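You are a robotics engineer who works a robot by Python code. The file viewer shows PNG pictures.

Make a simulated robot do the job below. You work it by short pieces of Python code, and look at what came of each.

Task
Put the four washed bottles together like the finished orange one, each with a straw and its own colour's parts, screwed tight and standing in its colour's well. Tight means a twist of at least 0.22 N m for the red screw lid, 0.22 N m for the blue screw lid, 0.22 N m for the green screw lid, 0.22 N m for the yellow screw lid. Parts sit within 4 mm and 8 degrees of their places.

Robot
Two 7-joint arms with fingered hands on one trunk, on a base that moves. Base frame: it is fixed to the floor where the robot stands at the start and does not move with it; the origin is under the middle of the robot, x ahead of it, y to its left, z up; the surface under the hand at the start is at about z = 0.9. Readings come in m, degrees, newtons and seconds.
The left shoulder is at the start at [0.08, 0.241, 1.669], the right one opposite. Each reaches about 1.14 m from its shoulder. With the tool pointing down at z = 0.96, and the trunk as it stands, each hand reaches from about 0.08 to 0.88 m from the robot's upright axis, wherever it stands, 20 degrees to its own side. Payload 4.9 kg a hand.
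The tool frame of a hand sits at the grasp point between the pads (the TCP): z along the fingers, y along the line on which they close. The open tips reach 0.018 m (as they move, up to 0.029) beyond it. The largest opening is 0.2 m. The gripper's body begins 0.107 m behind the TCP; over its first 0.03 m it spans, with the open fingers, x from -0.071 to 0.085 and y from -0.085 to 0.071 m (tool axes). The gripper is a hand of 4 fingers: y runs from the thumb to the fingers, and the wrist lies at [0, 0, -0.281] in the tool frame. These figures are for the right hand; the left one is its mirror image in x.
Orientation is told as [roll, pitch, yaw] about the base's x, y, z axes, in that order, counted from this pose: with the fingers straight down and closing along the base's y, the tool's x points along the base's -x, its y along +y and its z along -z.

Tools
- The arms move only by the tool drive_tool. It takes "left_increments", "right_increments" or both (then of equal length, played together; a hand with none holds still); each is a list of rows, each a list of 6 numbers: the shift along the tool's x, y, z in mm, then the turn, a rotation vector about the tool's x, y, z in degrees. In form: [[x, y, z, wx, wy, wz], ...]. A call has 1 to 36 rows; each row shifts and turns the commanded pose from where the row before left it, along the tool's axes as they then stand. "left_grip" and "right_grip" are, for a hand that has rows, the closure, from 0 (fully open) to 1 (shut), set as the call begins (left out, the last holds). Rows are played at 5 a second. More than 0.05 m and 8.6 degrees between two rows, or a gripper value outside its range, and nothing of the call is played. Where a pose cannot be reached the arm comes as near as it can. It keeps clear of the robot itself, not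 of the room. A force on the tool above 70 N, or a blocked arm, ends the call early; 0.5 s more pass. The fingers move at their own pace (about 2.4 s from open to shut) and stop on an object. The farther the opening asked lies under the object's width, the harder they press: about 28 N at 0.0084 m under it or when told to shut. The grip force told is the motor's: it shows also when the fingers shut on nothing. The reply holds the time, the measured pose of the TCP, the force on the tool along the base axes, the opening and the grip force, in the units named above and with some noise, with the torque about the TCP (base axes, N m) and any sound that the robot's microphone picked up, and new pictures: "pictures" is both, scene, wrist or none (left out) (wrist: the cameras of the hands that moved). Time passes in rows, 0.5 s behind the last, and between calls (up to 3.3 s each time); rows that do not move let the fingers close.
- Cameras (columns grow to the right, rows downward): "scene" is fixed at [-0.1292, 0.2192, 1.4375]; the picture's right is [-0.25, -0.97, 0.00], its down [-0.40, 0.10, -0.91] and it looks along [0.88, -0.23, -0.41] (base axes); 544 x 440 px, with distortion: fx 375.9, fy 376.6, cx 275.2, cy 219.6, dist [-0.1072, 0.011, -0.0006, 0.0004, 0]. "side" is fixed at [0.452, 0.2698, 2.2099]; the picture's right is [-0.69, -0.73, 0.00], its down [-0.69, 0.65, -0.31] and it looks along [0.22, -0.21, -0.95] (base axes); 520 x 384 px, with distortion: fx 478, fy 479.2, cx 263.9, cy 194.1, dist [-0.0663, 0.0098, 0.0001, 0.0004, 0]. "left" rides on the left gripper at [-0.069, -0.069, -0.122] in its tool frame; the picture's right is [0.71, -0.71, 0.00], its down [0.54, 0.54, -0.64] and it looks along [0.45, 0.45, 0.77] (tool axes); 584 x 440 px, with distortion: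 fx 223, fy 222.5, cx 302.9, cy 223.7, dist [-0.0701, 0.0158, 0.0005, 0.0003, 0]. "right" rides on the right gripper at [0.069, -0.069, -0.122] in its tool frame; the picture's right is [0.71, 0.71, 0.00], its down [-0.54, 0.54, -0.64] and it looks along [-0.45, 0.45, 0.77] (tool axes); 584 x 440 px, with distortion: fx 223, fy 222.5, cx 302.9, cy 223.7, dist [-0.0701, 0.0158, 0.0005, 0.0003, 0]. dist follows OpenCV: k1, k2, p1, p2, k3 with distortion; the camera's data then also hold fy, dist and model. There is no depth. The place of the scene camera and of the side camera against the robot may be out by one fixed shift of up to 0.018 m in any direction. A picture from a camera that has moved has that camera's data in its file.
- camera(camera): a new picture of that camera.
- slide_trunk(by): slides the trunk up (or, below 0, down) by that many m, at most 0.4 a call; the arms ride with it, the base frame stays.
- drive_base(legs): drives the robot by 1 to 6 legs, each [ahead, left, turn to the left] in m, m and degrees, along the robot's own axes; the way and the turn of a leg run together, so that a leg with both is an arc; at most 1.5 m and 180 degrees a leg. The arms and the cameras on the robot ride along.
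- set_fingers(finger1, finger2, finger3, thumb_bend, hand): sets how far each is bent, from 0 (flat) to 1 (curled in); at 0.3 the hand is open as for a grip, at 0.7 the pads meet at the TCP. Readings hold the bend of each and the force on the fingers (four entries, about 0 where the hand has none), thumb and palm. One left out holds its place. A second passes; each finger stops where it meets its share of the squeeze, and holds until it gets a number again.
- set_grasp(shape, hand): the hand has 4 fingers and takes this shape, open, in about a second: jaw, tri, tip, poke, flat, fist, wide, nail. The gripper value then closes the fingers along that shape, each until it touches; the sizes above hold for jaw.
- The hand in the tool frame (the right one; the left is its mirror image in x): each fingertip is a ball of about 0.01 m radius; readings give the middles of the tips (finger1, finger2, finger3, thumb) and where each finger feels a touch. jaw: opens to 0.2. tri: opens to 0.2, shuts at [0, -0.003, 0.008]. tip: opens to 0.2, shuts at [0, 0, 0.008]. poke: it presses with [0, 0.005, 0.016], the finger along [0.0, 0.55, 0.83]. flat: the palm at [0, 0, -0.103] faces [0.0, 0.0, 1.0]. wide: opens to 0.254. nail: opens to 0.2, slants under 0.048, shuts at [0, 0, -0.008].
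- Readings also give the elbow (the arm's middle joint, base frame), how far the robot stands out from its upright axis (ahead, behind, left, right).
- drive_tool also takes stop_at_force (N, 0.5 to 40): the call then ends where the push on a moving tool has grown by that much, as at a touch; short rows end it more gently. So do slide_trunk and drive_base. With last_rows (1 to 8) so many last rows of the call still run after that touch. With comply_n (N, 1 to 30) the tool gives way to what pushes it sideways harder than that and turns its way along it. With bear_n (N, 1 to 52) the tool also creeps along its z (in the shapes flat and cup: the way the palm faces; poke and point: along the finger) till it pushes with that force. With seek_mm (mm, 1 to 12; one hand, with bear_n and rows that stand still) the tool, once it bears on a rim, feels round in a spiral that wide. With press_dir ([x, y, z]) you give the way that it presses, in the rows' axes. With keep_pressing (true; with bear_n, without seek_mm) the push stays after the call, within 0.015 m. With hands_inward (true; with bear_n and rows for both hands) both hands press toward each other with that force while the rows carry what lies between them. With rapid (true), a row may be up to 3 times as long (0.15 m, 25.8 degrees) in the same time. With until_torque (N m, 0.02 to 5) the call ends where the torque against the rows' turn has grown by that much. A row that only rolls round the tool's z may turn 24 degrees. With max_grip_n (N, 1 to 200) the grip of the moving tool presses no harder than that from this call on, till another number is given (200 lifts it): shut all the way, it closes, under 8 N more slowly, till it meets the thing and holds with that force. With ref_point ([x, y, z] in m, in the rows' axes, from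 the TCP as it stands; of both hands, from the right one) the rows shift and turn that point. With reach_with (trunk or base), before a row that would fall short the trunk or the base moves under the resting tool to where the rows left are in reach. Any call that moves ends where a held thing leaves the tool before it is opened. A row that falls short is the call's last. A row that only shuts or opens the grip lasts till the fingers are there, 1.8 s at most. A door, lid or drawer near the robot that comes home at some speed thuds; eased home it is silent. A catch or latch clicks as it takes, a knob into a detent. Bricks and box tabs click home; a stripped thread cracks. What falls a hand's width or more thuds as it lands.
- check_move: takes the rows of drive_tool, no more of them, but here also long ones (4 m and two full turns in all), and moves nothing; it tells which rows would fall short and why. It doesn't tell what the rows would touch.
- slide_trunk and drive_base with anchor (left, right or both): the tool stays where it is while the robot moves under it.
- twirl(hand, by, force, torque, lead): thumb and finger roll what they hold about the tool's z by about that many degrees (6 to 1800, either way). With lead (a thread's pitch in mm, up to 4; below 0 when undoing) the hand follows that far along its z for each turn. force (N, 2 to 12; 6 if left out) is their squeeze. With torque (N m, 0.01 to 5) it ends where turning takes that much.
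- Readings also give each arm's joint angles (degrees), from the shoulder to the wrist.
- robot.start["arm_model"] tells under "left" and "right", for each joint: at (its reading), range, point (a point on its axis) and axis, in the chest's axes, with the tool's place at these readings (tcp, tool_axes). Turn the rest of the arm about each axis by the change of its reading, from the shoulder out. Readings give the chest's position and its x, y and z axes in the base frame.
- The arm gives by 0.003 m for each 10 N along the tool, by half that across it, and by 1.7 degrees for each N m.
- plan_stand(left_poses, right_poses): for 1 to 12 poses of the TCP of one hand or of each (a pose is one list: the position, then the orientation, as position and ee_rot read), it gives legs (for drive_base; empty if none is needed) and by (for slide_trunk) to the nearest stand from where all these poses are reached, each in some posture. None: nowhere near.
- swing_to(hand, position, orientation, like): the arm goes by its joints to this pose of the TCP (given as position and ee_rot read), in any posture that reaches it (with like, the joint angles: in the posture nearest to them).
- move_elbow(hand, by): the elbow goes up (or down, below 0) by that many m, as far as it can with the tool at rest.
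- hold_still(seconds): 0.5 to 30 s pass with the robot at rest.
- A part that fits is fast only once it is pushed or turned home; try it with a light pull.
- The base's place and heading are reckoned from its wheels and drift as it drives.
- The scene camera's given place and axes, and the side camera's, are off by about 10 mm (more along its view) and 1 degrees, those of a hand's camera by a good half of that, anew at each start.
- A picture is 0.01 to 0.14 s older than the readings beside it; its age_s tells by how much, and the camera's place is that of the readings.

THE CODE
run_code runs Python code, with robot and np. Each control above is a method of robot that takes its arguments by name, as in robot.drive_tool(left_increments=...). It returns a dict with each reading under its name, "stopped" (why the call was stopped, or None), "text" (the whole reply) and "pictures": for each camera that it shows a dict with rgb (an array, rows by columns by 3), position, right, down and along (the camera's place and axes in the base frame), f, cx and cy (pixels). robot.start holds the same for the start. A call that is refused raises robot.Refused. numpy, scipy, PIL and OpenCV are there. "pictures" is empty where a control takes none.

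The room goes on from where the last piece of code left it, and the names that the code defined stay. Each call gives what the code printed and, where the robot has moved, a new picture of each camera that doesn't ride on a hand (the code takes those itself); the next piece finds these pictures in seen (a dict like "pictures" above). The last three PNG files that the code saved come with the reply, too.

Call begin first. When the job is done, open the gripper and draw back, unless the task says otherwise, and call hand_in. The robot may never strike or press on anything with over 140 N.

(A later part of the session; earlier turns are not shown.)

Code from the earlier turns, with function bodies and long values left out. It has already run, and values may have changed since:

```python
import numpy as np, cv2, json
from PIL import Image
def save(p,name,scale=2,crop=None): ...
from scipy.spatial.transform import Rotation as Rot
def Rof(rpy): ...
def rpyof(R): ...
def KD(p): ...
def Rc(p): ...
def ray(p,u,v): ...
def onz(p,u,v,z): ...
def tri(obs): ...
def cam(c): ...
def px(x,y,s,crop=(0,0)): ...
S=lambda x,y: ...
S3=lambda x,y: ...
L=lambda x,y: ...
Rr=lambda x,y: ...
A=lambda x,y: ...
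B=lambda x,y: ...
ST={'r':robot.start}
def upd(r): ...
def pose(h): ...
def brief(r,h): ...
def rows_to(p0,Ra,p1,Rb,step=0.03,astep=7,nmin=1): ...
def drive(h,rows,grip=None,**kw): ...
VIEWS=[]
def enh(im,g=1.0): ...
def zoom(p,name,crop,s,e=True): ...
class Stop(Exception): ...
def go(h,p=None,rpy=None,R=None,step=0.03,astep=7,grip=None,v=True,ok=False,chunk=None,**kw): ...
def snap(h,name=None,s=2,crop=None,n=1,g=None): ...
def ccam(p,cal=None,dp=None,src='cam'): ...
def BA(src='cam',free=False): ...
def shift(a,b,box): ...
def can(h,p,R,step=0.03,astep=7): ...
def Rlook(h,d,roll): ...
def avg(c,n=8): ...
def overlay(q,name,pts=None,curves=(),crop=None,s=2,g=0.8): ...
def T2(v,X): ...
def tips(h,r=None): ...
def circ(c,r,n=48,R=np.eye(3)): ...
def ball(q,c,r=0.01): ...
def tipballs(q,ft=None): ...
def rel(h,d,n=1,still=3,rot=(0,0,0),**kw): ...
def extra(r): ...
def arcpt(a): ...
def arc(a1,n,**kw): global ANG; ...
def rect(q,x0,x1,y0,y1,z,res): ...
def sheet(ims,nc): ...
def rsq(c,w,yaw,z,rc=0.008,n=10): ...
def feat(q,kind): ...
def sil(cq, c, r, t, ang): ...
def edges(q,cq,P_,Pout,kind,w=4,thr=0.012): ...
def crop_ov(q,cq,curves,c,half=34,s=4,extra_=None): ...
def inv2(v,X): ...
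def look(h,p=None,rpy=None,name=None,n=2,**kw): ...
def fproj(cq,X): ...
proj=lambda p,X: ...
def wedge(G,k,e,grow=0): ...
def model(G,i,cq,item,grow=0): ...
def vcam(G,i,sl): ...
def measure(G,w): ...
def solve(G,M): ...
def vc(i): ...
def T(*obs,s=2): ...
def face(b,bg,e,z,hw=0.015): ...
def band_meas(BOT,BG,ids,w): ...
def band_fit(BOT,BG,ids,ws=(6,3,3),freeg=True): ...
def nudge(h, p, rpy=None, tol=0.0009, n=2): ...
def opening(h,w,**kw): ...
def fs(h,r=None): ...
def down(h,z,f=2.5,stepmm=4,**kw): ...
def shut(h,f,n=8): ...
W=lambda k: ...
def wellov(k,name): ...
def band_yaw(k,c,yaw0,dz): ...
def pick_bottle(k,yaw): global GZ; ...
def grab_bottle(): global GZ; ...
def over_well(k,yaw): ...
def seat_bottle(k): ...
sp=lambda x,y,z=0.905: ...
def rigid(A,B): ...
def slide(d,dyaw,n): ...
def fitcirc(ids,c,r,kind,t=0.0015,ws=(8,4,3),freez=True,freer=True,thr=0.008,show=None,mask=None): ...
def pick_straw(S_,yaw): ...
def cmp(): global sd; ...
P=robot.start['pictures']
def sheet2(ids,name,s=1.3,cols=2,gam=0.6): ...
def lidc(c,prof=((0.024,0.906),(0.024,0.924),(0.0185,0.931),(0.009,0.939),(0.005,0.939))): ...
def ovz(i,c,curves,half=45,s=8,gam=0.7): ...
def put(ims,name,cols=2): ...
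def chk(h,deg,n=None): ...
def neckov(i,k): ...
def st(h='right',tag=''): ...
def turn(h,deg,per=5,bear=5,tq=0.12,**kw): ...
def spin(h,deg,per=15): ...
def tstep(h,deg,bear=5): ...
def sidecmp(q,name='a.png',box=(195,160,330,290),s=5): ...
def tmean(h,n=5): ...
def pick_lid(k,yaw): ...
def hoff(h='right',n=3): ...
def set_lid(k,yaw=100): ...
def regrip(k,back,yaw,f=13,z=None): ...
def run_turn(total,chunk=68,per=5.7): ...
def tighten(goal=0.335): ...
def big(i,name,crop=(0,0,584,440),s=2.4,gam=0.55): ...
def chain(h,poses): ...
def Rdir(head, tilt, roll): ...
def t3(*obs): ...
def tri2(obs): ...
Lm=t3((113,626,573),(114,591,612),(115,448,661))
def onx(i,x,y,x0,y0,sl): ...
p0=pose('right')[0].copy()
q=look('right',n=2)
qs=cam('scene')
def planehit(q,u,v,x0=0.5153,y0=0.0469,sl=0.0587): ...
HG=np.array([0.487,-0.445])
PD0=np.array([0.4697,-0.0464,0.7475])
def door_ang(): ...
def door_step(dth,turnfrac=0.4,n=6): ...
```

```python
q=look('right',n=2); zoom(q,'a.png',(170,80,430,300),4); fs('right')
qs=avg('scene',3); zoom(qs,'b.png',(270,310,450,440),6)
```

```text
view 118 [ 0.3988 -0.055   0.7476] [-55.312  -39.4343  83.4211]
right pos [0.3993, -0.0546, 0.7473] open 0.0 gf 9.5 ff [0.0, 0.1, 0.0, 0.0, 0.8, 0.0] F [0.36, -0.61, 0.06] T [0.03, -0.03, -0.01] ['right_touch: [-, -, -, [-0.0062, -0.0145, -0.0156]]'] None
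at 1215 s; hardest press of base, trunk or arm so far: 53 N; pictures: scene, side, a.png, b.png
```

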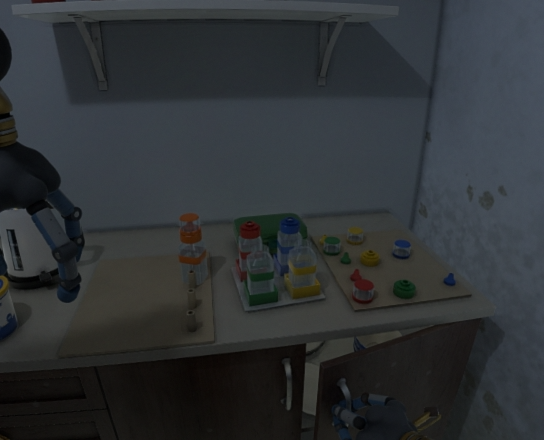

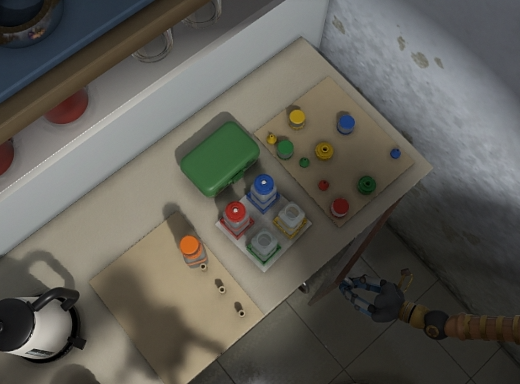

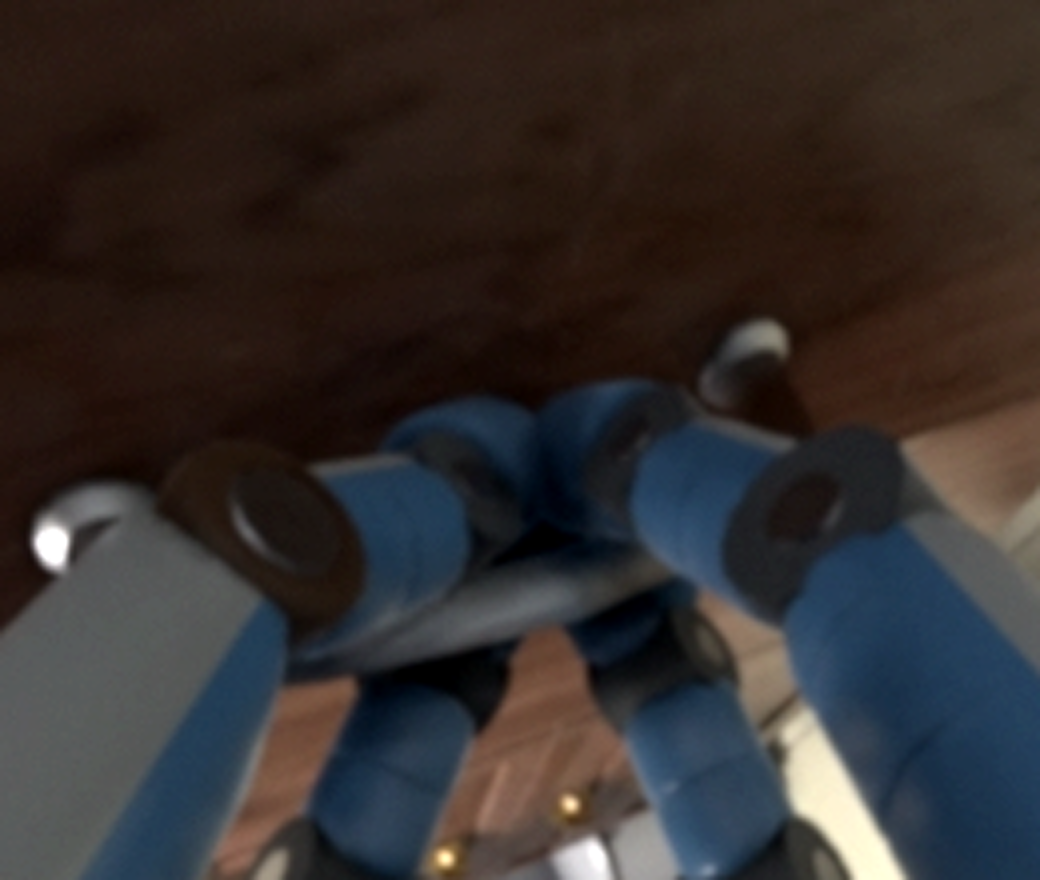

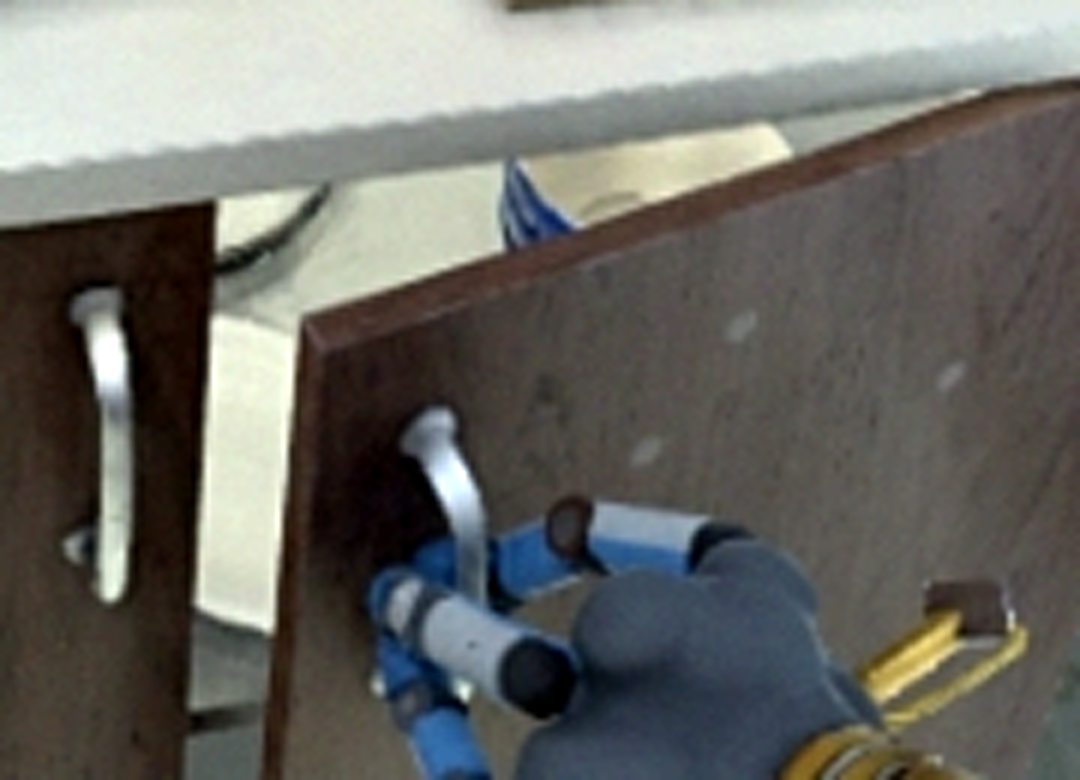

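```python
for k in range(6): door_step(6,turnfrac=0.55,n=8)
qs=avg('scene',3); zoom(qs,'b.png',(230,300,500,440),5)
```

```text
ang 16.4 rad 0.4018 [ 0.357 -0.065  0.747] F [-0.1, 1.0, -0.2] op 0.0 elb [-0.1278, -0.2936, 1.173] q [101.3, 49.2, -148.0, 87.8, -107.2, -19.7, 12.5] None
right hand would fall short: row 3, 5, 7 (row 3: joint 1, 3 at its end (1 is at the shoulder); short by 0.006 m and 0.0 degrees; another posture of the arm reaches the last pose; with reach_with the r
Traceback (most recent call last):
  File "code142", line 1, in <module>
    for k in range(6): door_step(6,turnfrac=0.55,n=8)
                       ~~~~~~~~~^^^^^^^^^^^^^^^^^^^^^
  File "code140", line 11, in door_step
    if 'every row is in reach' not in c: print(c[:200]); raise Stop('reach')
                                                         ^^^^^^^^^^^^^^^^^^^
Stop: reach
at 1217 s; hardest press of base, trunk or arm so far: 53 N; pictures: scene, side
```

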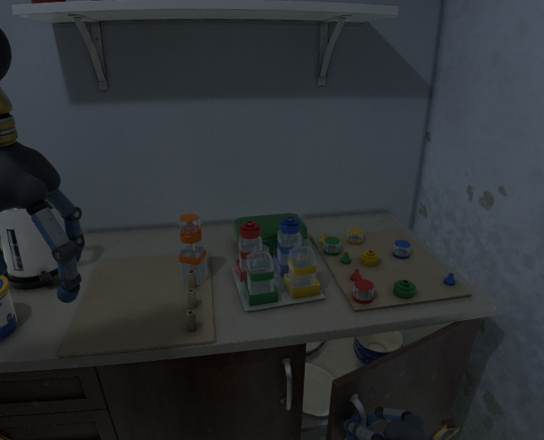

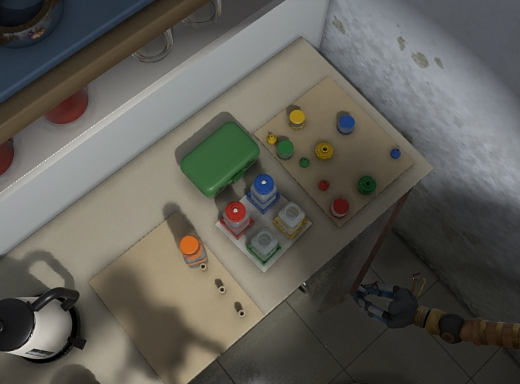

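```python
r=upd(robot.drive_base(legs=[[-0.18,0,0]],anchor='right',stop_at_force=12)); print(r['stopped'], r['robot x, y, heading'], pose('left')[0], pose('right')[0], r['right_ft_force'], r['right_elbow'], r['right_joint angles'])
for k in range(5): door_step(6,turnfrac=0.55,n=8)
qs=avg('scene',3); zoom(qs,'b.png',(230,300,500,440),5)
```

```text
None [-0.3547, 0.2573, 0.5] [0.2081 0.4425 1.1698] [ 0.3603 -0.0652  0.7463] [-0.2, 0.3, -0.3] [-0.1643, -0.2603, 1.1539] [75.9, 44.4, -126.1, 69.9, -110.2, -14.4, 25.4]
ang 22.2 rad 0.4006 [ 0.32  -0.081  0.747] F [-0.5, 0.3, 0.0] op 0.0 elb [-0.1706, -0.2883, 1.1823] q [77.5, 49.9, -134.3, 72.9, -111.8, -19.2, 30.7] None
ang 28.3 rad 0.3996 [ 0.283 -0.102  0.748] F [-0.2, -0.1, 0.3] op 0.0 elb [-0.1674, -0.315, 1.2072] q [77.6, 54.9, -141.5, 74.2, -114.3, -25.1, 36.5] None
ang 33.9 rad 0.3998 [ 0.25  -0.123  0.748] F [0.1, 0.1, 0.9] op 0.0 elb [-0.1631, -0.3322, 1.2319] q [77.1, 59.1, -147.7, 74.0, -117.3, -30.9, 41.5] None
ang 40.1 rad 0.3999 [ 0.216 -0.151  0.747] F [0.9, -0.2, -0.5] op 0.0 elb [-0.1948, -0.3432, 1.2306] q [81.8, 59.4, -147.9, 72.3, -133.3, -32.7, 52.6] None
ang 46.0 rad 0.4000 [ 0.188 -0.18   0.748] F [-0.1, -0.3, 0.1] op 0.0 elb [-0.2161, -0.3442, 1.2371] q [85.3, 59.8, -147.9, 69.5, -146.4, -36.6, 62.0] None
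at 1233 s; hardest press of base, trunk or arm so far: 53 N; pictures: scene, side, b.png
```

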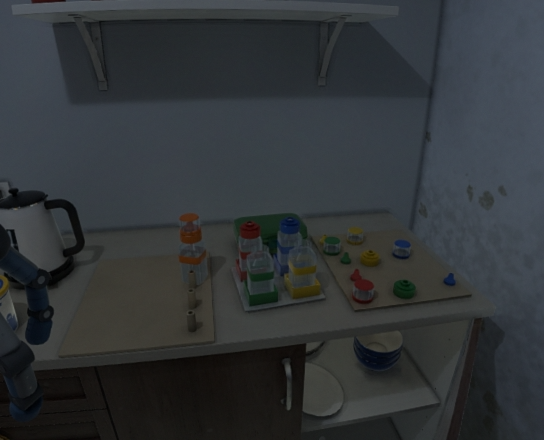

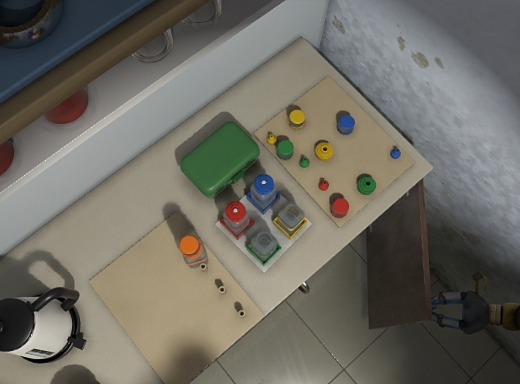

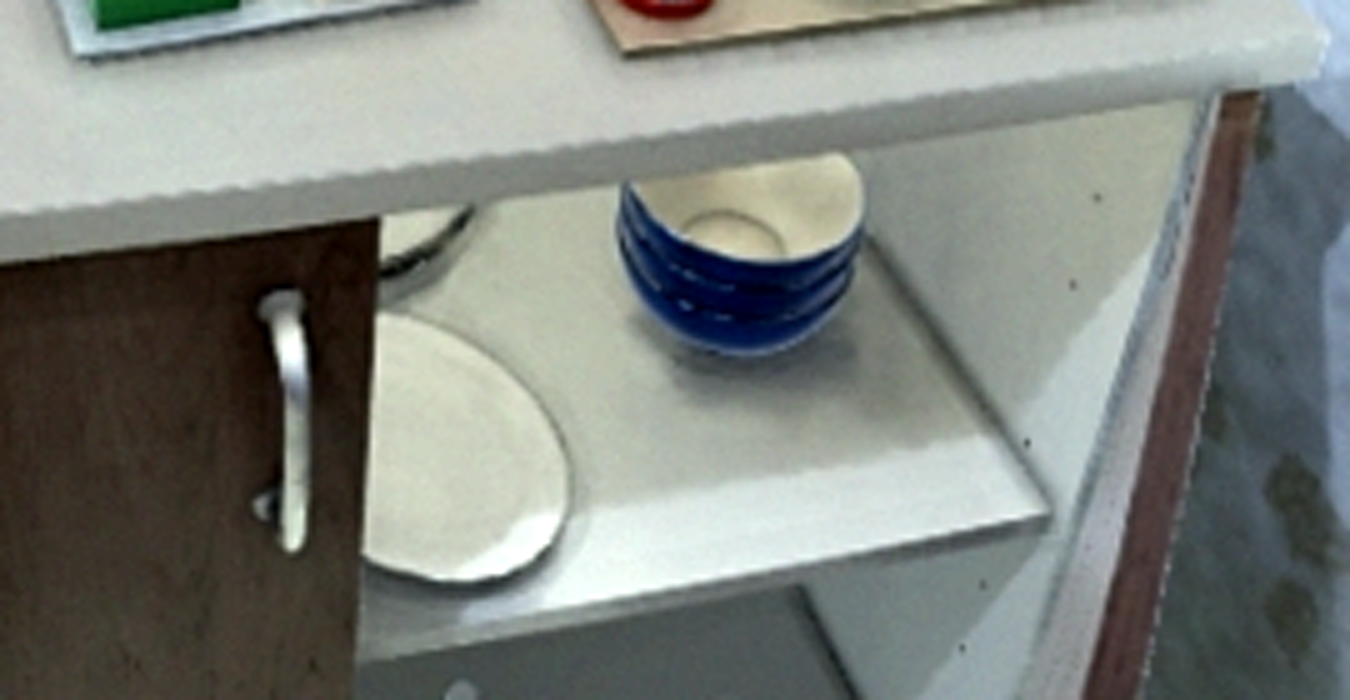

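```python
PD_OPEN=pose('right'); QD_OPEN=ST['r']['right_joint angles']; BASE_D=list(ST['r']['robot x, y, heading'])
opening('right',0.06); fs('right')
p,R=pose('right'); print(p,R[:,2])
print(chain('right',[(p-0.04*R[:,2],R)])[:200])
print(chain('right',[(p-0.035*np.array([R[0,2],R[1,2],0]),R)])[:200])
print(chain('right',[(p-0.04*R[:,2],R),(p+[-0.04,-0.03,0.22],Rdir(40,20,85)),((0.25,-0.22,1.08),Rof((0,0,45)))])[:300])
```

```text
right pos [0.1879, -0.1796, 0.7479] open 0.059 gf 0.1 ff [0.1, 0.1, 0.1, 0.1, 0.0, 0.1] F [0.08, -0.06, -0.2] T [0.01, 0.03, 0.0] [] None
[ 0.1879 -0.1796  0.7479] [ 0.7238  0.5339 -0.4371]
every row is in reach
right fingertips at the last pose, as now bent (base frame): [[0.171, -0.227, 0.736], [0.137, -0.181, 0.736], [0.157, -0.166, 0.787], [0.191, -0.212, 0.787]]
every row is in reach
right fingertips at the last pose, as now bent (base frame): [[0.175, -0.224, 0.719], [0.141, -0.179, 0.719], [0.161, -0.164, 0.77], [0.195, -0.209, 0.77]]
right hand would fall short: row 2 (row 2: joint 3, 5 at its end (1 is at the shoulder); short by 0.078 m and 18.0 degrees; another posture of the arm reaches the last pose; with reach_with the robot looks for a place from which the rows are in reach)
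right fingertips at the last pose, as now bent (
at 1235 s; hardest press of base, trunk or arm so far: 53 N; pictures: scene, side
```

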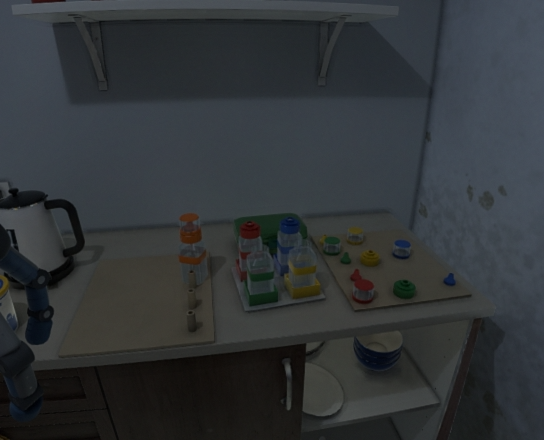

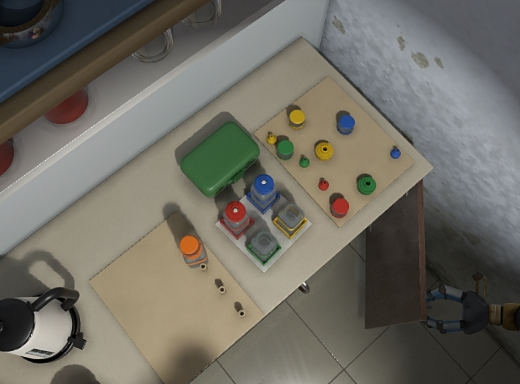

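```python
p,R=pose('right'); hd=np.array([R[0,2],R[1,2],0]); hd/=np.linalg.norm(hd)
go('right',p-0.035*hd,R=R,step=0.006,stop_at_force=4)
r=upd(robot.drive_base(legs=[[-0.04,0,0]],stop_at_force=6)); print(r['stopped'],r['robot x, y, heading'],pose('right')[0],r['right_touch'] if 'right_touch' in r else None)
q=look('right',n=1); zoom(q,'a.png',(100,0,500,330),2.5)
```

```text
right t=1236.7 pos [ 0.1599 -0.2002  0.7462] rot [-55.5, -39.5, 102.8] F [-0.4, -0.7, -0.3] T [-0.01, 0.02, 0.01] open 0.059 gf 0.0 stop None
   elbow [-0.2498, -0.3514, 1.2325] out [0.656, 0.3, 0.613, 0.703] q [90.5, 59.3, -146.9, 69.0, -155.3, -37.7, 66.7]
None [-0.3945, 0.2591, 0.8] [ 0.1217 -0.2003  0.7453] None
view 119 [ 0.1206 -0.2005  0.7471] [-55.4688 -39.5397 102.8455]
at 1239 s; hardest press of base, trunk or arm so far: 53 N; pictures: scene, side, a.png
```

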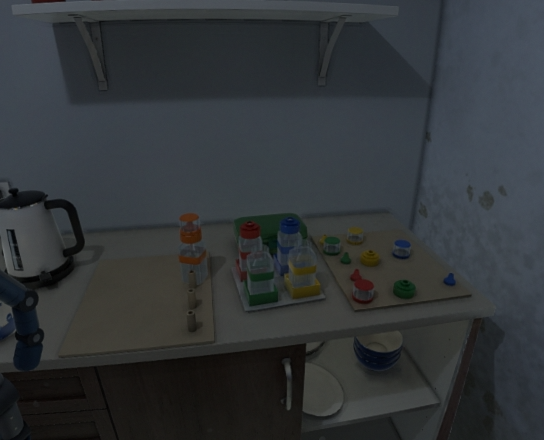

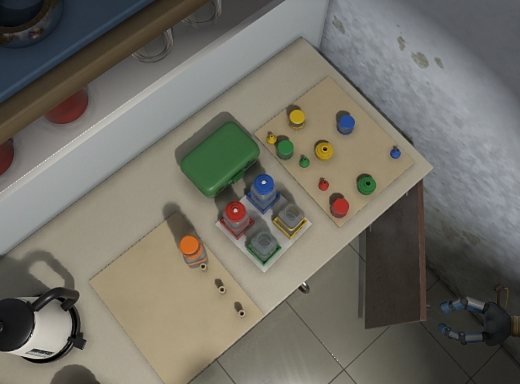

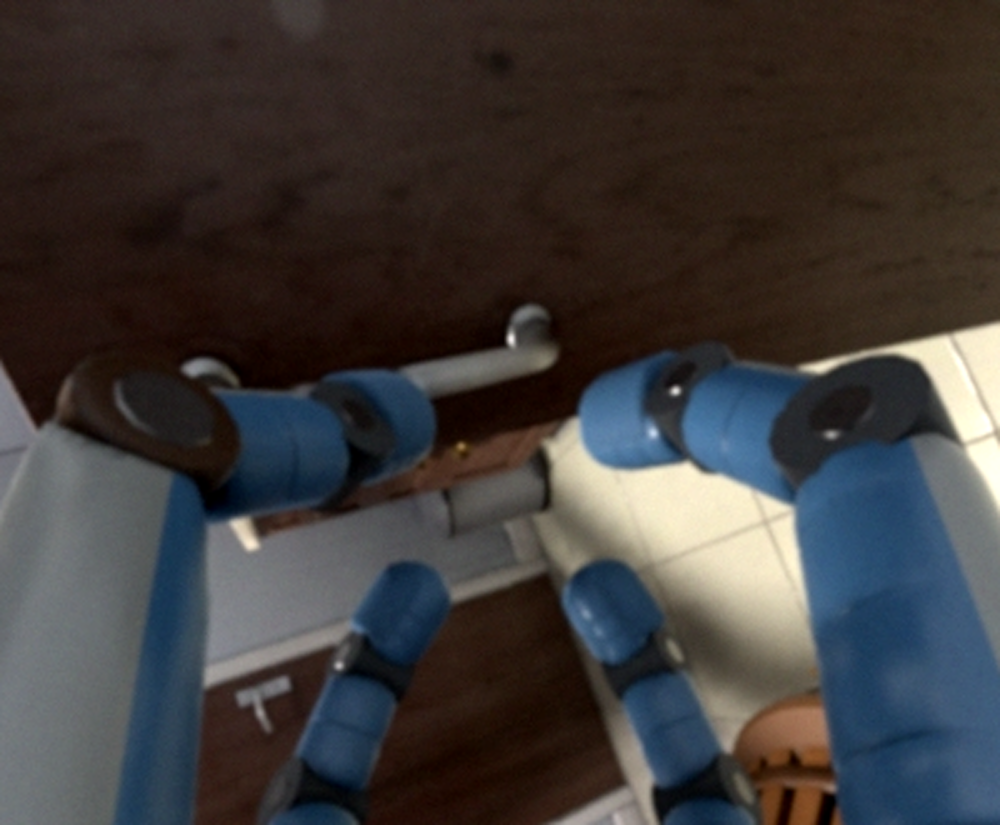

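```python
opening('left',0.2)
r=upd(robot.slide_trunk(by=-0.36,stop_at_force=8)); print(r['stopped'],pose('left')[0],pose('right')[0],r['left_elbow'],r['right_elbow'],r['left_joint angles'],r['trunk travel left (down, up)'])
for roll in (-80,10):
    print(roll,chain('left',[((0.2,0.40,0.80),Rof((0,0,60))),((0.25,0.3,0.75),Rdir(-35,20,roll)),((0.33,0.12,0.70),Rdir(-35,62,roll)),((0.38,0.03,0.68),Rdir(-35,66,roll))])[:300])
```

```text
None [0.1685 0.4422 0.8105] [ 0.1222 -0.2015  0.3867] [0.0042, 0.7895, 1.2548] [-0.2851, -0.345, 0.8736] [46.8, 107.5, -107.2, 122.9, -84.3, 66.4, 126.7] [-0.149, 0.691]
-80 left hand would fall short: row 3, 4 (row 3: joint 5 at its end (1 is at the shoulder); short by 0.048 m and 10.0 degrees; another posture of the arm reaches the last pose; with reach_with the robot looks for a place from which the rows are in reach)
left fingertips at the last pose, as now bent (ba
10 left hand would fall short: row 3, 4 (row 3: joint 5 at its end (1 is at the shoulder); short by 0.047 m and 9.0 degrees; another posture of the arm reaches the last pose; with reach_with the robot looks for a place from which the rows are in reach)
left fingertips at the last pose, as now bent (bas
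at 1264 s; hardest press of base, trunk or arm so far: 53 N; pictures: scene, side
```

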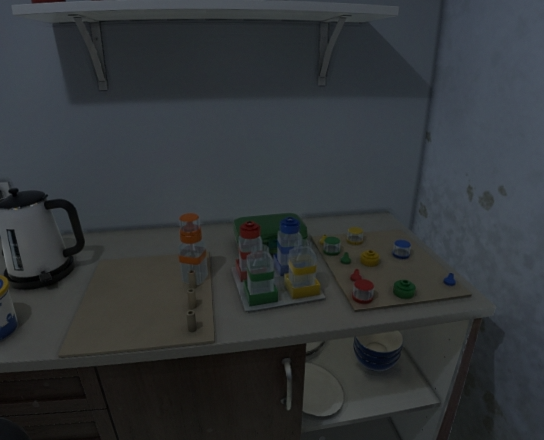

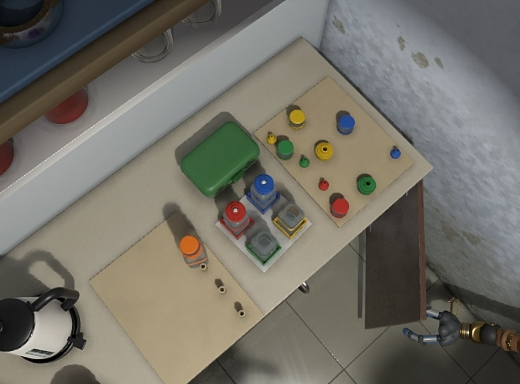

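```python
am=robot.start['arm_model']['left']; print(am['range'])
for head in (-35,-15,5):
  for tilt in (40,52,64):
    roll=head-45
    t=chain('left',[((0.2,0.40,0.80),Rof((0,0,60))),((0.25,0.3,0.75),Rdir(head,20,roll)),((0.31,0.14,0.70),Rdir(head,tilt,roll)),((0.37,0.03,0.66),Rdir(head,tilt,roll))])
    print(head,tilt,t[:120].replace('\n',' '))
```

```text
[[-107.0, 107.0], [-66.0, 124.0], [-147.0, 147.0], [2.0, 147.0], [-164.0, 164.0], [-115.0, 115.0], [-172.0, 172.0]]
-35 40 every row is in reach left fingertips at the last pose, as now bent (base frame): [[0.377, -0.072, 0.704], [0.467, 0.056
-35 52 left hand would fall short: row 3, 4 (row 3: joint 5 at its end (1 is at the shoulder); short by 0.006 m and 1.0 degrees
-35 64 left hand would fall short: row 3, 4 (row 3: joint 5 at its end (1 is at the shoulder); short by 0.049 m and 12.0 degree
-15 40 every row is in reach left fingertips at the last pose, as now bent (base frame): [[0.411, -0.063, 0.704], [0.452, 0.088
-15 52 every row is in reach left fingertips at the last pose, as now bent (base frame): [[0.401, -0.06, 0.717], [0.442, 0.09, 
-15 64 left hand would fall short: row 3 (row 3: joint 3, 5 at its end (1 is at the shoulder); short by 0.009 m and 3.0 degrees
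5 40 every row is in reach left fingertips at the last pose, as now bent (base frame): [[0.44, -0.043, 0.704], [0.427, 0.112,
5 52 every row is in reach left fingertips at the last pose, as now bent (base frame): [[0.43, -0.043, 0.716], [0.416, 0.112,
5 64 every row is in reach left fingertips at the last pose, as now bent (base frame): [[0.417, -0.045, 0.727], [0.404, 0.11,
at 1264 s; hardest press of base, trunk or arm so far: 53 N; pictures: scene, side
```

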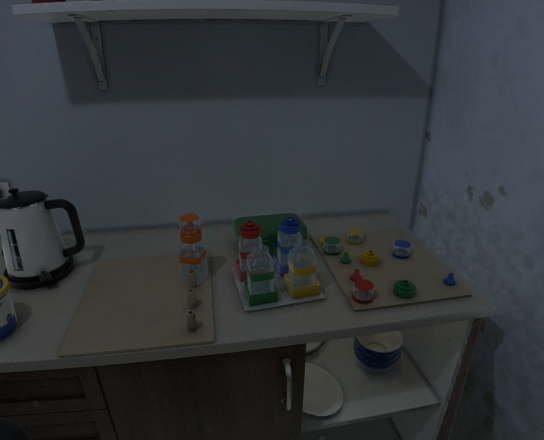

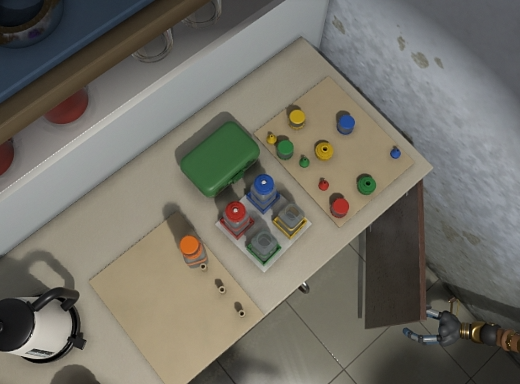

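```python
go('left',(0.2,0.40,0.80),(0,0,60),v=False)
go('left',(0.24,0.3,0.75),R=Rdir(-20,20,-65))
go('left',(0.30,0.14,0.70),R=Rdir(-20,48,-65))
go('left',(0.36,0.02,0.66),R=Rdir(-20,48,-65),stop_at_force=6)
q=look('left',n=3); big(len(VIEWS)-1,'a.png',s=2.3,gam=0.7)
```

```text
left t=1271.2 pos [0.2411 0.2987 0.7508] rot [14.7, -14.0, -67.1] F [-0.1, -0.2, 0.4] T [0.02, 0.0, -0.02] open 0.1999 gf 0.2 stop None
   elbow [0.0789, 0.6824, 1.2317] out [0.749, 0.3, 0.503, 0.703] q [28.8, 105.3, -117.7, 119.5, -112.9, 52.6, -55.8]
left t=1272.9 pos [0.2991 0.1419 0.6985] rot [37.8, -31.7, -75.7] F [-0.4, 0.5, -0.4] T [0.02, 0.0, -0.02] open 0.1999 gf 0.0 stop None
   elbow [0.1213, 0.5821, 1.085] out [0.788, 0.3, 0.39, 0.704] q [14.2, 86.7, -120.1, 110.3, -158.4, 65.4, -30.0]
left t=1278.9 pos [0.3598 0.0208 0.6626] rot [38.2, -32.0, -76.3] F [0.0, -0.1, -1.1] T [-0.01, 0.0, -0.01] open 0.1999 gf 0.0 stop None
   elbow [0.1228, 0.4576, 1.0496] out [0.848, 0.3, 0.317, 0.703] q [-1.3, 81.5, -117.4, 85.9, -153.7, 57.6, -34.6]
view 120 [0.3599 0.021  0.6616] [ 38.1869 -31.9874 -76.4769]
at 1280 s; hardest press of base, trunk or arm so far: 53 N; pictures: scene, side, a.png
```

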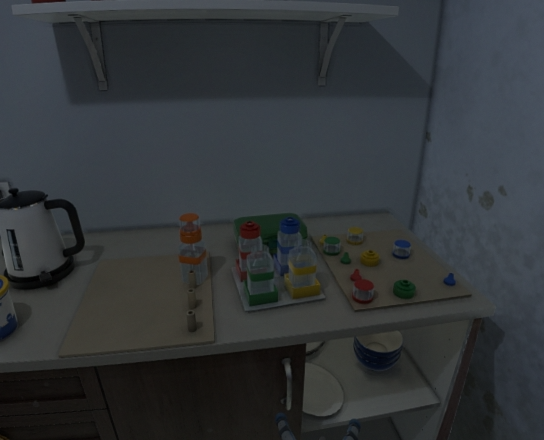

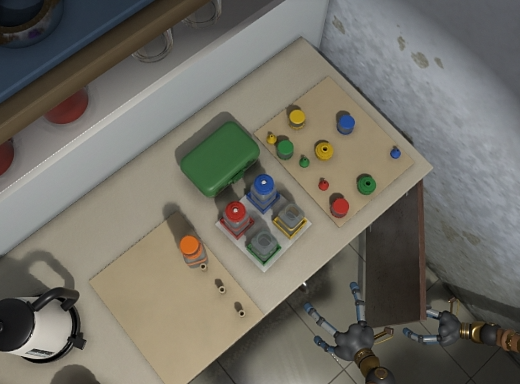

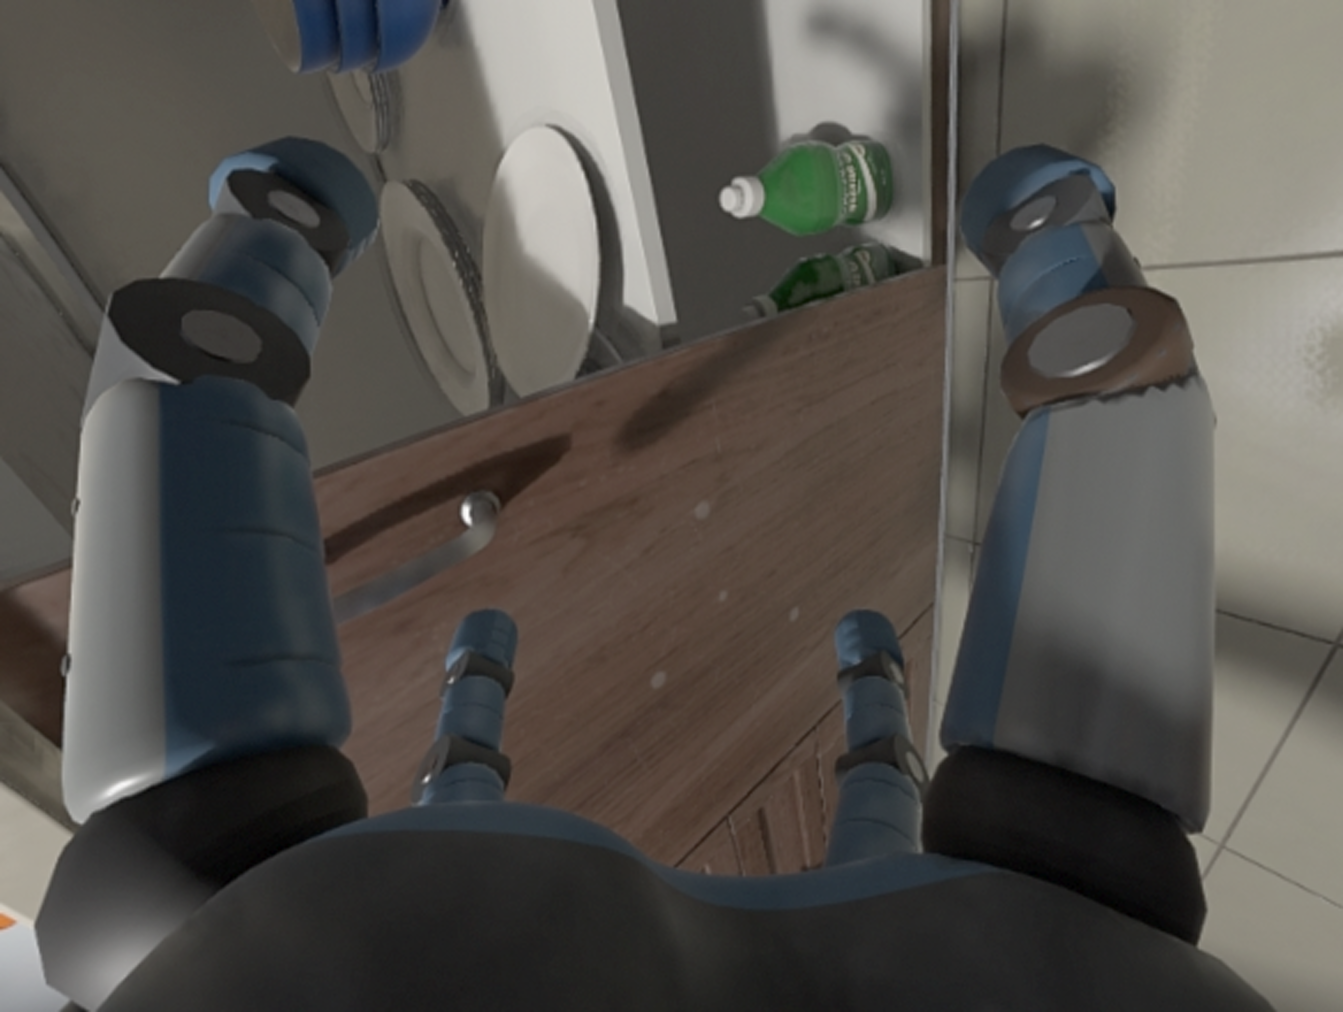

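```python
def up180(i,name,s=2.2,gam=0.6,crop=(0,0,584,380)):
    im=np.asarray(VIEWS[i]['rgb'],float)[crop[1]:crop[3],crop[0]:crop[2]][::-1,::-1]
    im=(255*(im/255)**gam).clip(0,255).astype(np.uint8)
    Image.fromarray(cv2.resize(im,None,fx=s,fy=s,interpolation=cv2.INTER_CUBIC)).save(name)
RL=Rdir(-18,42,-153)
go('left',(0.36,0.02,0.66),R=RL,stop_at_force=6)
go('left',(0.37,-0.06,0.64),R=RL,stop_at_force=6)
q=look('left',n=3); up180(len(VIEWS)-1,'a.png')
print(chain('left',[((0.37,-0.05,0.45),RL)])[:200]); print(ST['r']['trunk travel left (down, up)'])
```

```text
left t=1283.0 pos [0.3623 0.0177 0.6593] rot [32.4, 28.1, -144.6] F [0.5, 0.3, -0.3] T [0.01, 0.01, -0.01] open 0.1999 gf 0.1 stop None
   elbow [0.124, 0.4049, 1.1202] out [0.853, 0.3, 0.327, 0.705] q [-8.7, 92.2, -128.6, 82.7, -136.5, 49.8, -119.5]
left t=1286.7 pos [ 0.3696 -0.0615  0.6378] rot [32.4, 28.0, -144.4] F [0.2, -0.3, 1.2] T [0.04, -0.01, 0.01] open 0.1999 gf 0.1 stop None
   elbow [0.0999, 0.3334, 1.0834] out [0.86, 0.3, 0.336, 0.705] q [-18.5, 87.3, -127.6, 67.1, -130.6, 47.6, -125.4]
view 121 [ 0.3686 -0.0599  0.6385] [  32.3648   27.9797 -144.5167]
every row is in reach
left fingertips at the last pose, as now bent (base frame): [[0.297, -0.106, 0.394], [0.406, -0.142, 0.499], [0.455, 0.006, 0.499], [0.346, 0.042, 0.395]]
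[-0.149, 0.691]
at 1288 s; hardest press of base, trunk or arm so far: 53 N; pictures: scene, side, a.png
```

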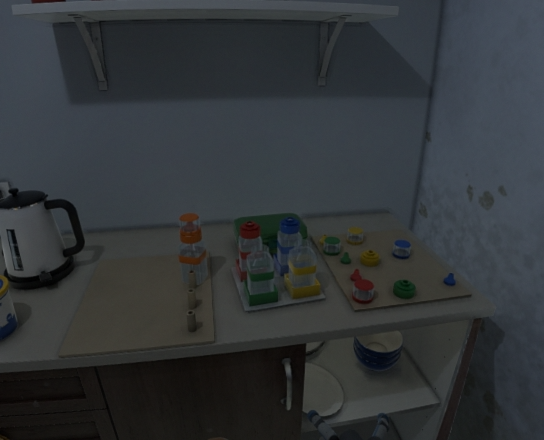

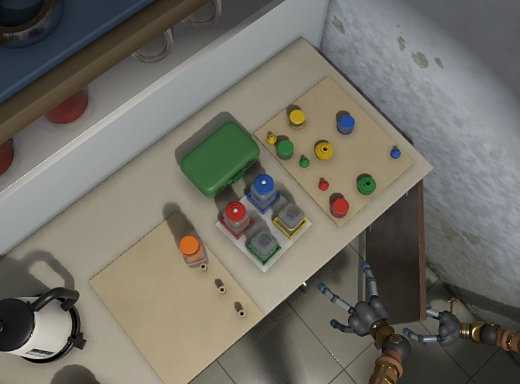

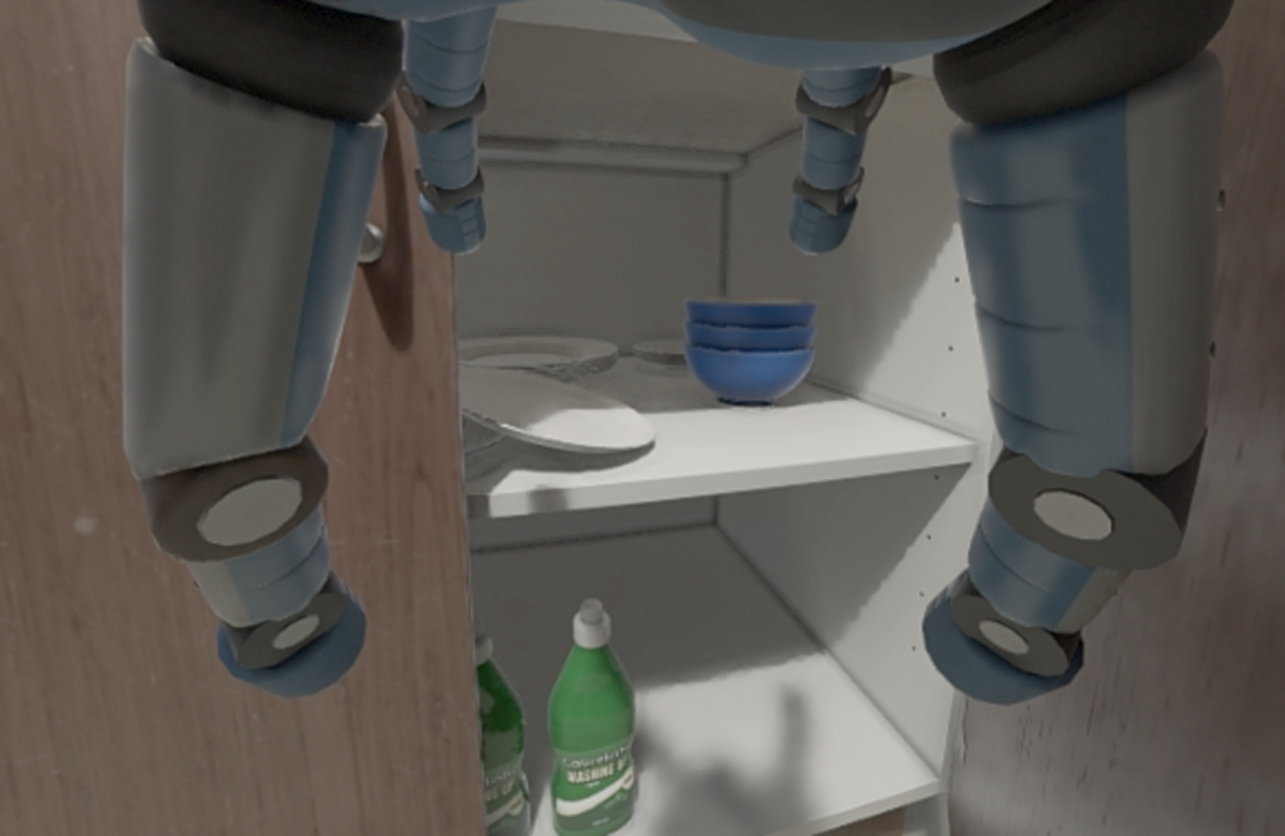

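```python
m=tri2([(vc(120),479/2.3,511/2.3),(vc(121),584-368/2.2-1,380-243/2.2-1)]); print('L low mount',m, 'before',Lm, planehit(vc(120),479/2.3,511/2.3))
HL=np.array([0.538,0.445])
for head,tilt in ((0,64),(-8,60),(-15,58)):
  for roll0 in (-45,135):
    RR=Rdir(head,tilt,head+roll0); tg=np.array([0.475,0.047,0.745])
    ps=[((0.33,0.06,0.70),Rdir(head,45,head-90)),(tg-0.08*RR[:,2],RR),(tg,RR)]
    for th in (15,30,45):
        Rz=Rot.from_rotvec([0,0,-np.radians(th)]).as_matrix(); p1=tg.copy(); p1[:2]=HL+Rz[:2,:2]@(tg[:2]-HL)
        ps.append((p1,Rot.from_rotvec([0,0,-np.radians(th*0.3)]).as_matrix()@RR))
    print(head,tilt,roll0,chain('left',ps)[:140].replace('\n',' '))
```

```text
L low mount [0.5161 0.0452 0.6818] before [0.5153 0.0469 0.6825] [0.5153 0.0474 0.6831]
0 64 -45 left hand would fall short: row 6 (row 6: joint 3, 5 at its end (1 is at the shoulder); short by 0.012 m and 1.0 degrees; another posture of
0 64 135 left hand would fall short: row 2, 3, 4, 6 (row 2: joint 3, 7 at its end (1 is at the shoulder); short by 0.004 m and 5.0 degrees; another p
-8 60 -45 left hand would fall short: row 6 (row 6: joint 3, 5 at its end (1 is at the shoulder); short by 0.072 m and 4.0 degrees; another posture of
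-8 60 135 left hand would fall short: row 2, 3, 4, 6 (row 2: joint 3, 7 at its end (1 is at the shoulder); short by 0.006 m and 6.0 degrees; another p
-15 58 -45 left hand would fall short: row 5, 6 (row 5: joint 3, 5 at its end (1 is at the shoulder); short by 0.013 m and 2.0 degrees; another posture
-15 58 135 left hand would fall short: row 2, 3, 4, 5, 6 (row 2: joint 3, 7 at its end (1 is at the shoulder); short by 0.006 m and 6.0 degrees; anothe
at 1288 s; hardest press of base, trunk or arm so far: 53 N; pictures: scene, side
```

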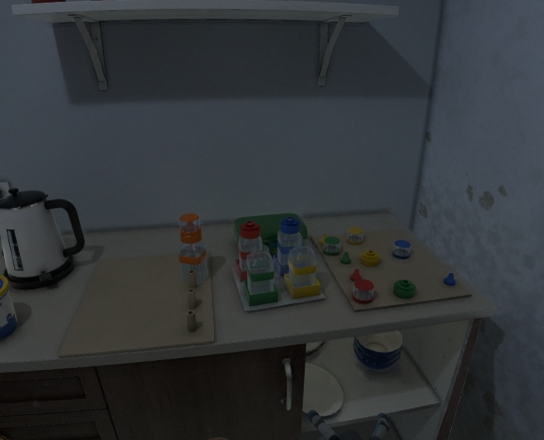

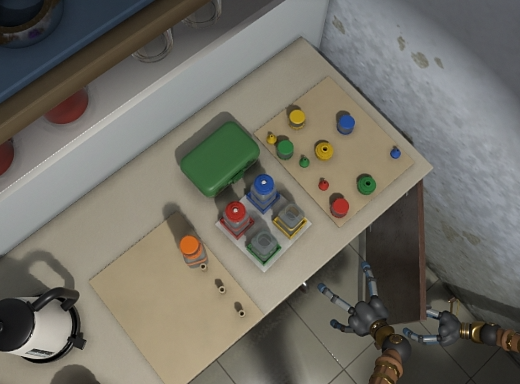

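```python
opening('left',0.06)
RR=Rdir(0,62,-45); tg=np.array([0.476,0.047,0.745])
go('left',(0.35,0.03,0.68),R=Rdir(-10,45,-110),v=False)
go('left',tg-0.08*RR[:,2],R=RR)
q=look('left',n=2); i=len(VIEWS)-1
bar=[np.array([[0.4775,0.047,z] for z in np.linspace(0.70,0.79,10)]), np.array([[0.516,0.046,0.682],[0.516,0.046,0.811]])]
put([ovz(i,(0.4775,0.047,0.745),bar,110,4)],'a.png',1)
```

```text
left t=1295.1 pos [0.4038 0.0452 0.7821] rot [53.2, -38.9, -65.0] F [0.1, -0.2, 1.0] T [-0.02, 0.01, -0.03] open 0.0602 gf 0.0 stop None
   elbow [0.126, 0.4215, 1.0943] out [0.83, 0.3, 0.323, 0.704] q [-5.8, 88.0, -115.7, 86.5, -154.6, 80.0, -20.7]
view 122 [0.4034 0.0472 0.7813] [ 53.173  -38.6955 -65.082 ]
at 1296 s; hardest press of base, trunk or arm so far: 53 N; pictures: scene, side, a.png
```

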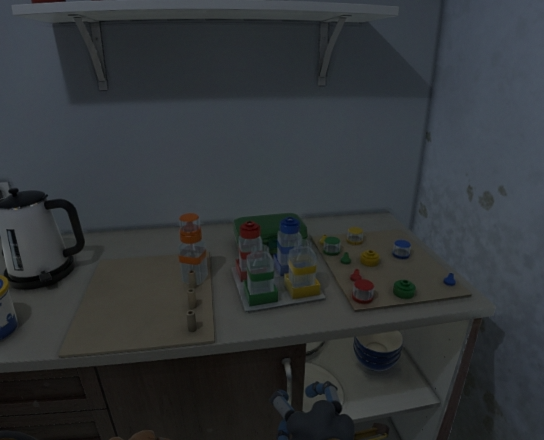

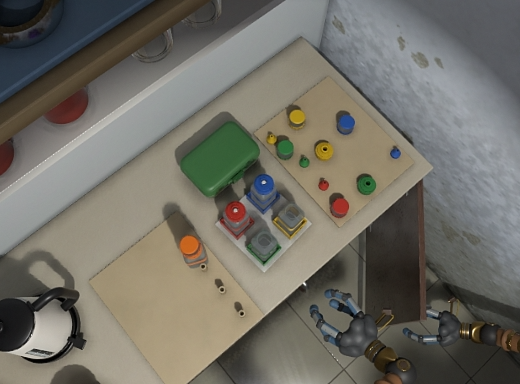

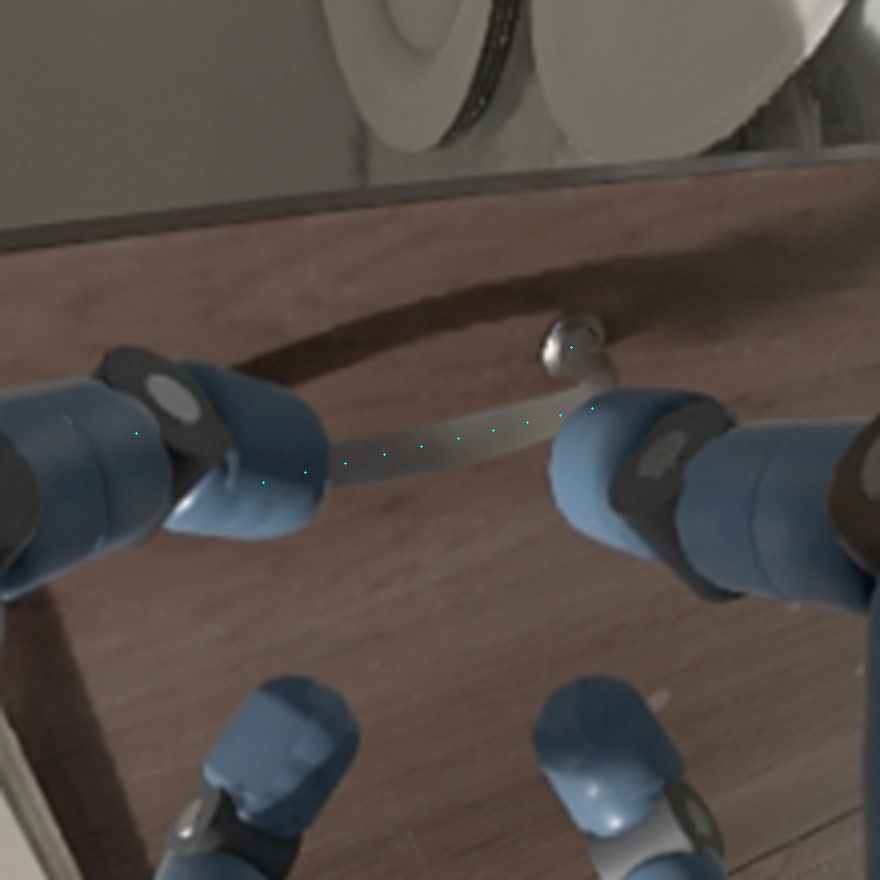

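```python
go('left',tg+[0.002,0,0],R=RR,step=0.005,stop_at_force=3,ok=True)
if ST['r']['stopped']: rel('left',[-1.5,0,0])
shut('left',10)
PL0=pose('left')[0].copy()
def arc_step(h,Hc,P0,dth,turnfrac=0.0,n=8,comply=5):
    p,R=pose(h); Rz=Rot.from_rotvec([0,0,np.radians(dth)]).as_matrix()
    p1=p.copy(); p1[:2]=Hc+(Rz[:2,:2]@(p[:2]-Hc)); p1[2]=P0[2]
    R1=Rot.from_rotvec([0,0,np.radians(dth*turnfrac)]).as_matrix()@R
    rows=[list(map(float,x)) for x in rows_to(p,R,p1,R1,step=0.02,astep=5,nmin=n)]
    c=robot.check_move(**{h+'_increments':rows})['text']
    if 'every row is in reach' not in c: print(c[:200]); raise Stop('reach')
    r=upd(robot.drive_tool(**{h+'_increments':rows},comply_n=comply))
    a=pose(h)[0][:2]-Hc; b=P0[:2]-Hc; ang=(np.degrees(np.arctan2(a[1],a[0])-np.arctan2(b[1],b[0]))+180)%360-180
    print('ang %.1f'%ang,'rad %.4f'%np.linalg.norm(a),np.round(pose(h)[0],3),'F',r[h+'_ft_force'],'op',r[h+'_opening'],'elb',r[h+'_elbow'],'q',r[h+'_joint angles'],(r['stopped'] or '')[:70],[l for l in r['text'].split('\n') if 'sound' in l or 'heard' in l])
    if (r['stopped'] and 'left the tool' not in r['stopped']) or np.linalg.norm(r[h+'_ft_force'])>18 or r['right_elbow'][1]<-0.43: raise Stop('door')
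    return ang
a=arc_step('left',HL,PL0,-2.5)
while a>-31: a=arc_step('left',HL,PL0,-5.5,turnfrac=0.1)
qs=avg('scene',3); zoom(qs,'b.png',(80,320,400,440),4)
```

```text
left t=1300.0 pos [0.4788 0.0484 0.7444] rot [53.2, -38.7, -65.1] F [0.2, 0.5, -0.4] T [-0.02, 0.01, -0.01] open 0.0602 gf 0.0 stop None
   elbow [0.1198, 0.4061, 1.0679] out [0.905, 0.3, 0.326, 0.704] q [-8.1, 84.3, -117.0, 71.2, -155.7, 68.7, -24.1]
left pos [0.48, 0.0494, 0.7437] open 0.0108 gf 6.6 ff [0.1, 0.0, 0.0, 0.0, 5.2, 0.0] F [2.01, -1.26, 0.05] T [-0.02, -0.03, 0.02] ['left_touch: [-, -, -, [0.0036, -0.0138, 0.0056]]'] None
ang -2.3 rad 0.4009 [0.464 0.051 0.745] F [3.0, -2.9, -0.2] op 0.0062 elb [0.1227, 0.4129, 1.0699] q [-7.2, 84.6, -117.2, 74.8, -156.3, 71.1, -22.7]  []
ang -8.2 rad 0.4021 [0.424 0.06  0.744] F [1.0, -1.2, 1.8] op 0.0001 elb [0.1243, 0.4251, 1.0703] q [-5.4, 85.1, -117.8, 82.4, -157.3, 76.2, -20.0]  []
ang -13.6 rad 0.3997 [0.389 0.074 0.744] F [0.9, 2.8, 0.1] op 0.0001 elb [0.1263, 0.442, 1.078] q [-3.4, 85.8, -118.5, 89.8, -158.2, 80.6, -17.8]  []
ang -19.1 rad 0.4007 [0.353 0.09  0.743] F [2.7, 3.8, 0.5] op 0.0001 elb [0.1291, 0.4578, 1.0836] q [-1.2, 86.3, -119.4, 97.0, -159.4, 84.3, -15.6]  []
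ang -24.7 rad 0.3986 [0.321 0.111 0.744] F [2.3, 5.0, -0.8] op 0.0001 elb [0.1292, 0.4758, 1.0826] q [0.8, 86.8, -120.6, 103.7, -160.6, 88.0, -13.6]  []
ang -30.3 rad 0.3998 [0.289 0.132 0.743] F [3.4, 5.1, 0.0] op 0.0001 elb [0.1308, 0.496, 1.0824] q [3.0, 87.0, -122.0, 110.1, -162.2, 91.4, -11.3]  []
ang -35.9 rad 0.3986 [0.26  0.16  0.744] F [3.9, 3.2, -0.2] op 0.0001 elb [0.1319, 0.5141, 1.0874] q [5.6, 87.6, -123.9, 116.5, -164.2, 93.9, -9.5]  []
at 1319 s; hardest press of base, trunk or arm so far: 53 N; pictures: scene, side, b.png
```

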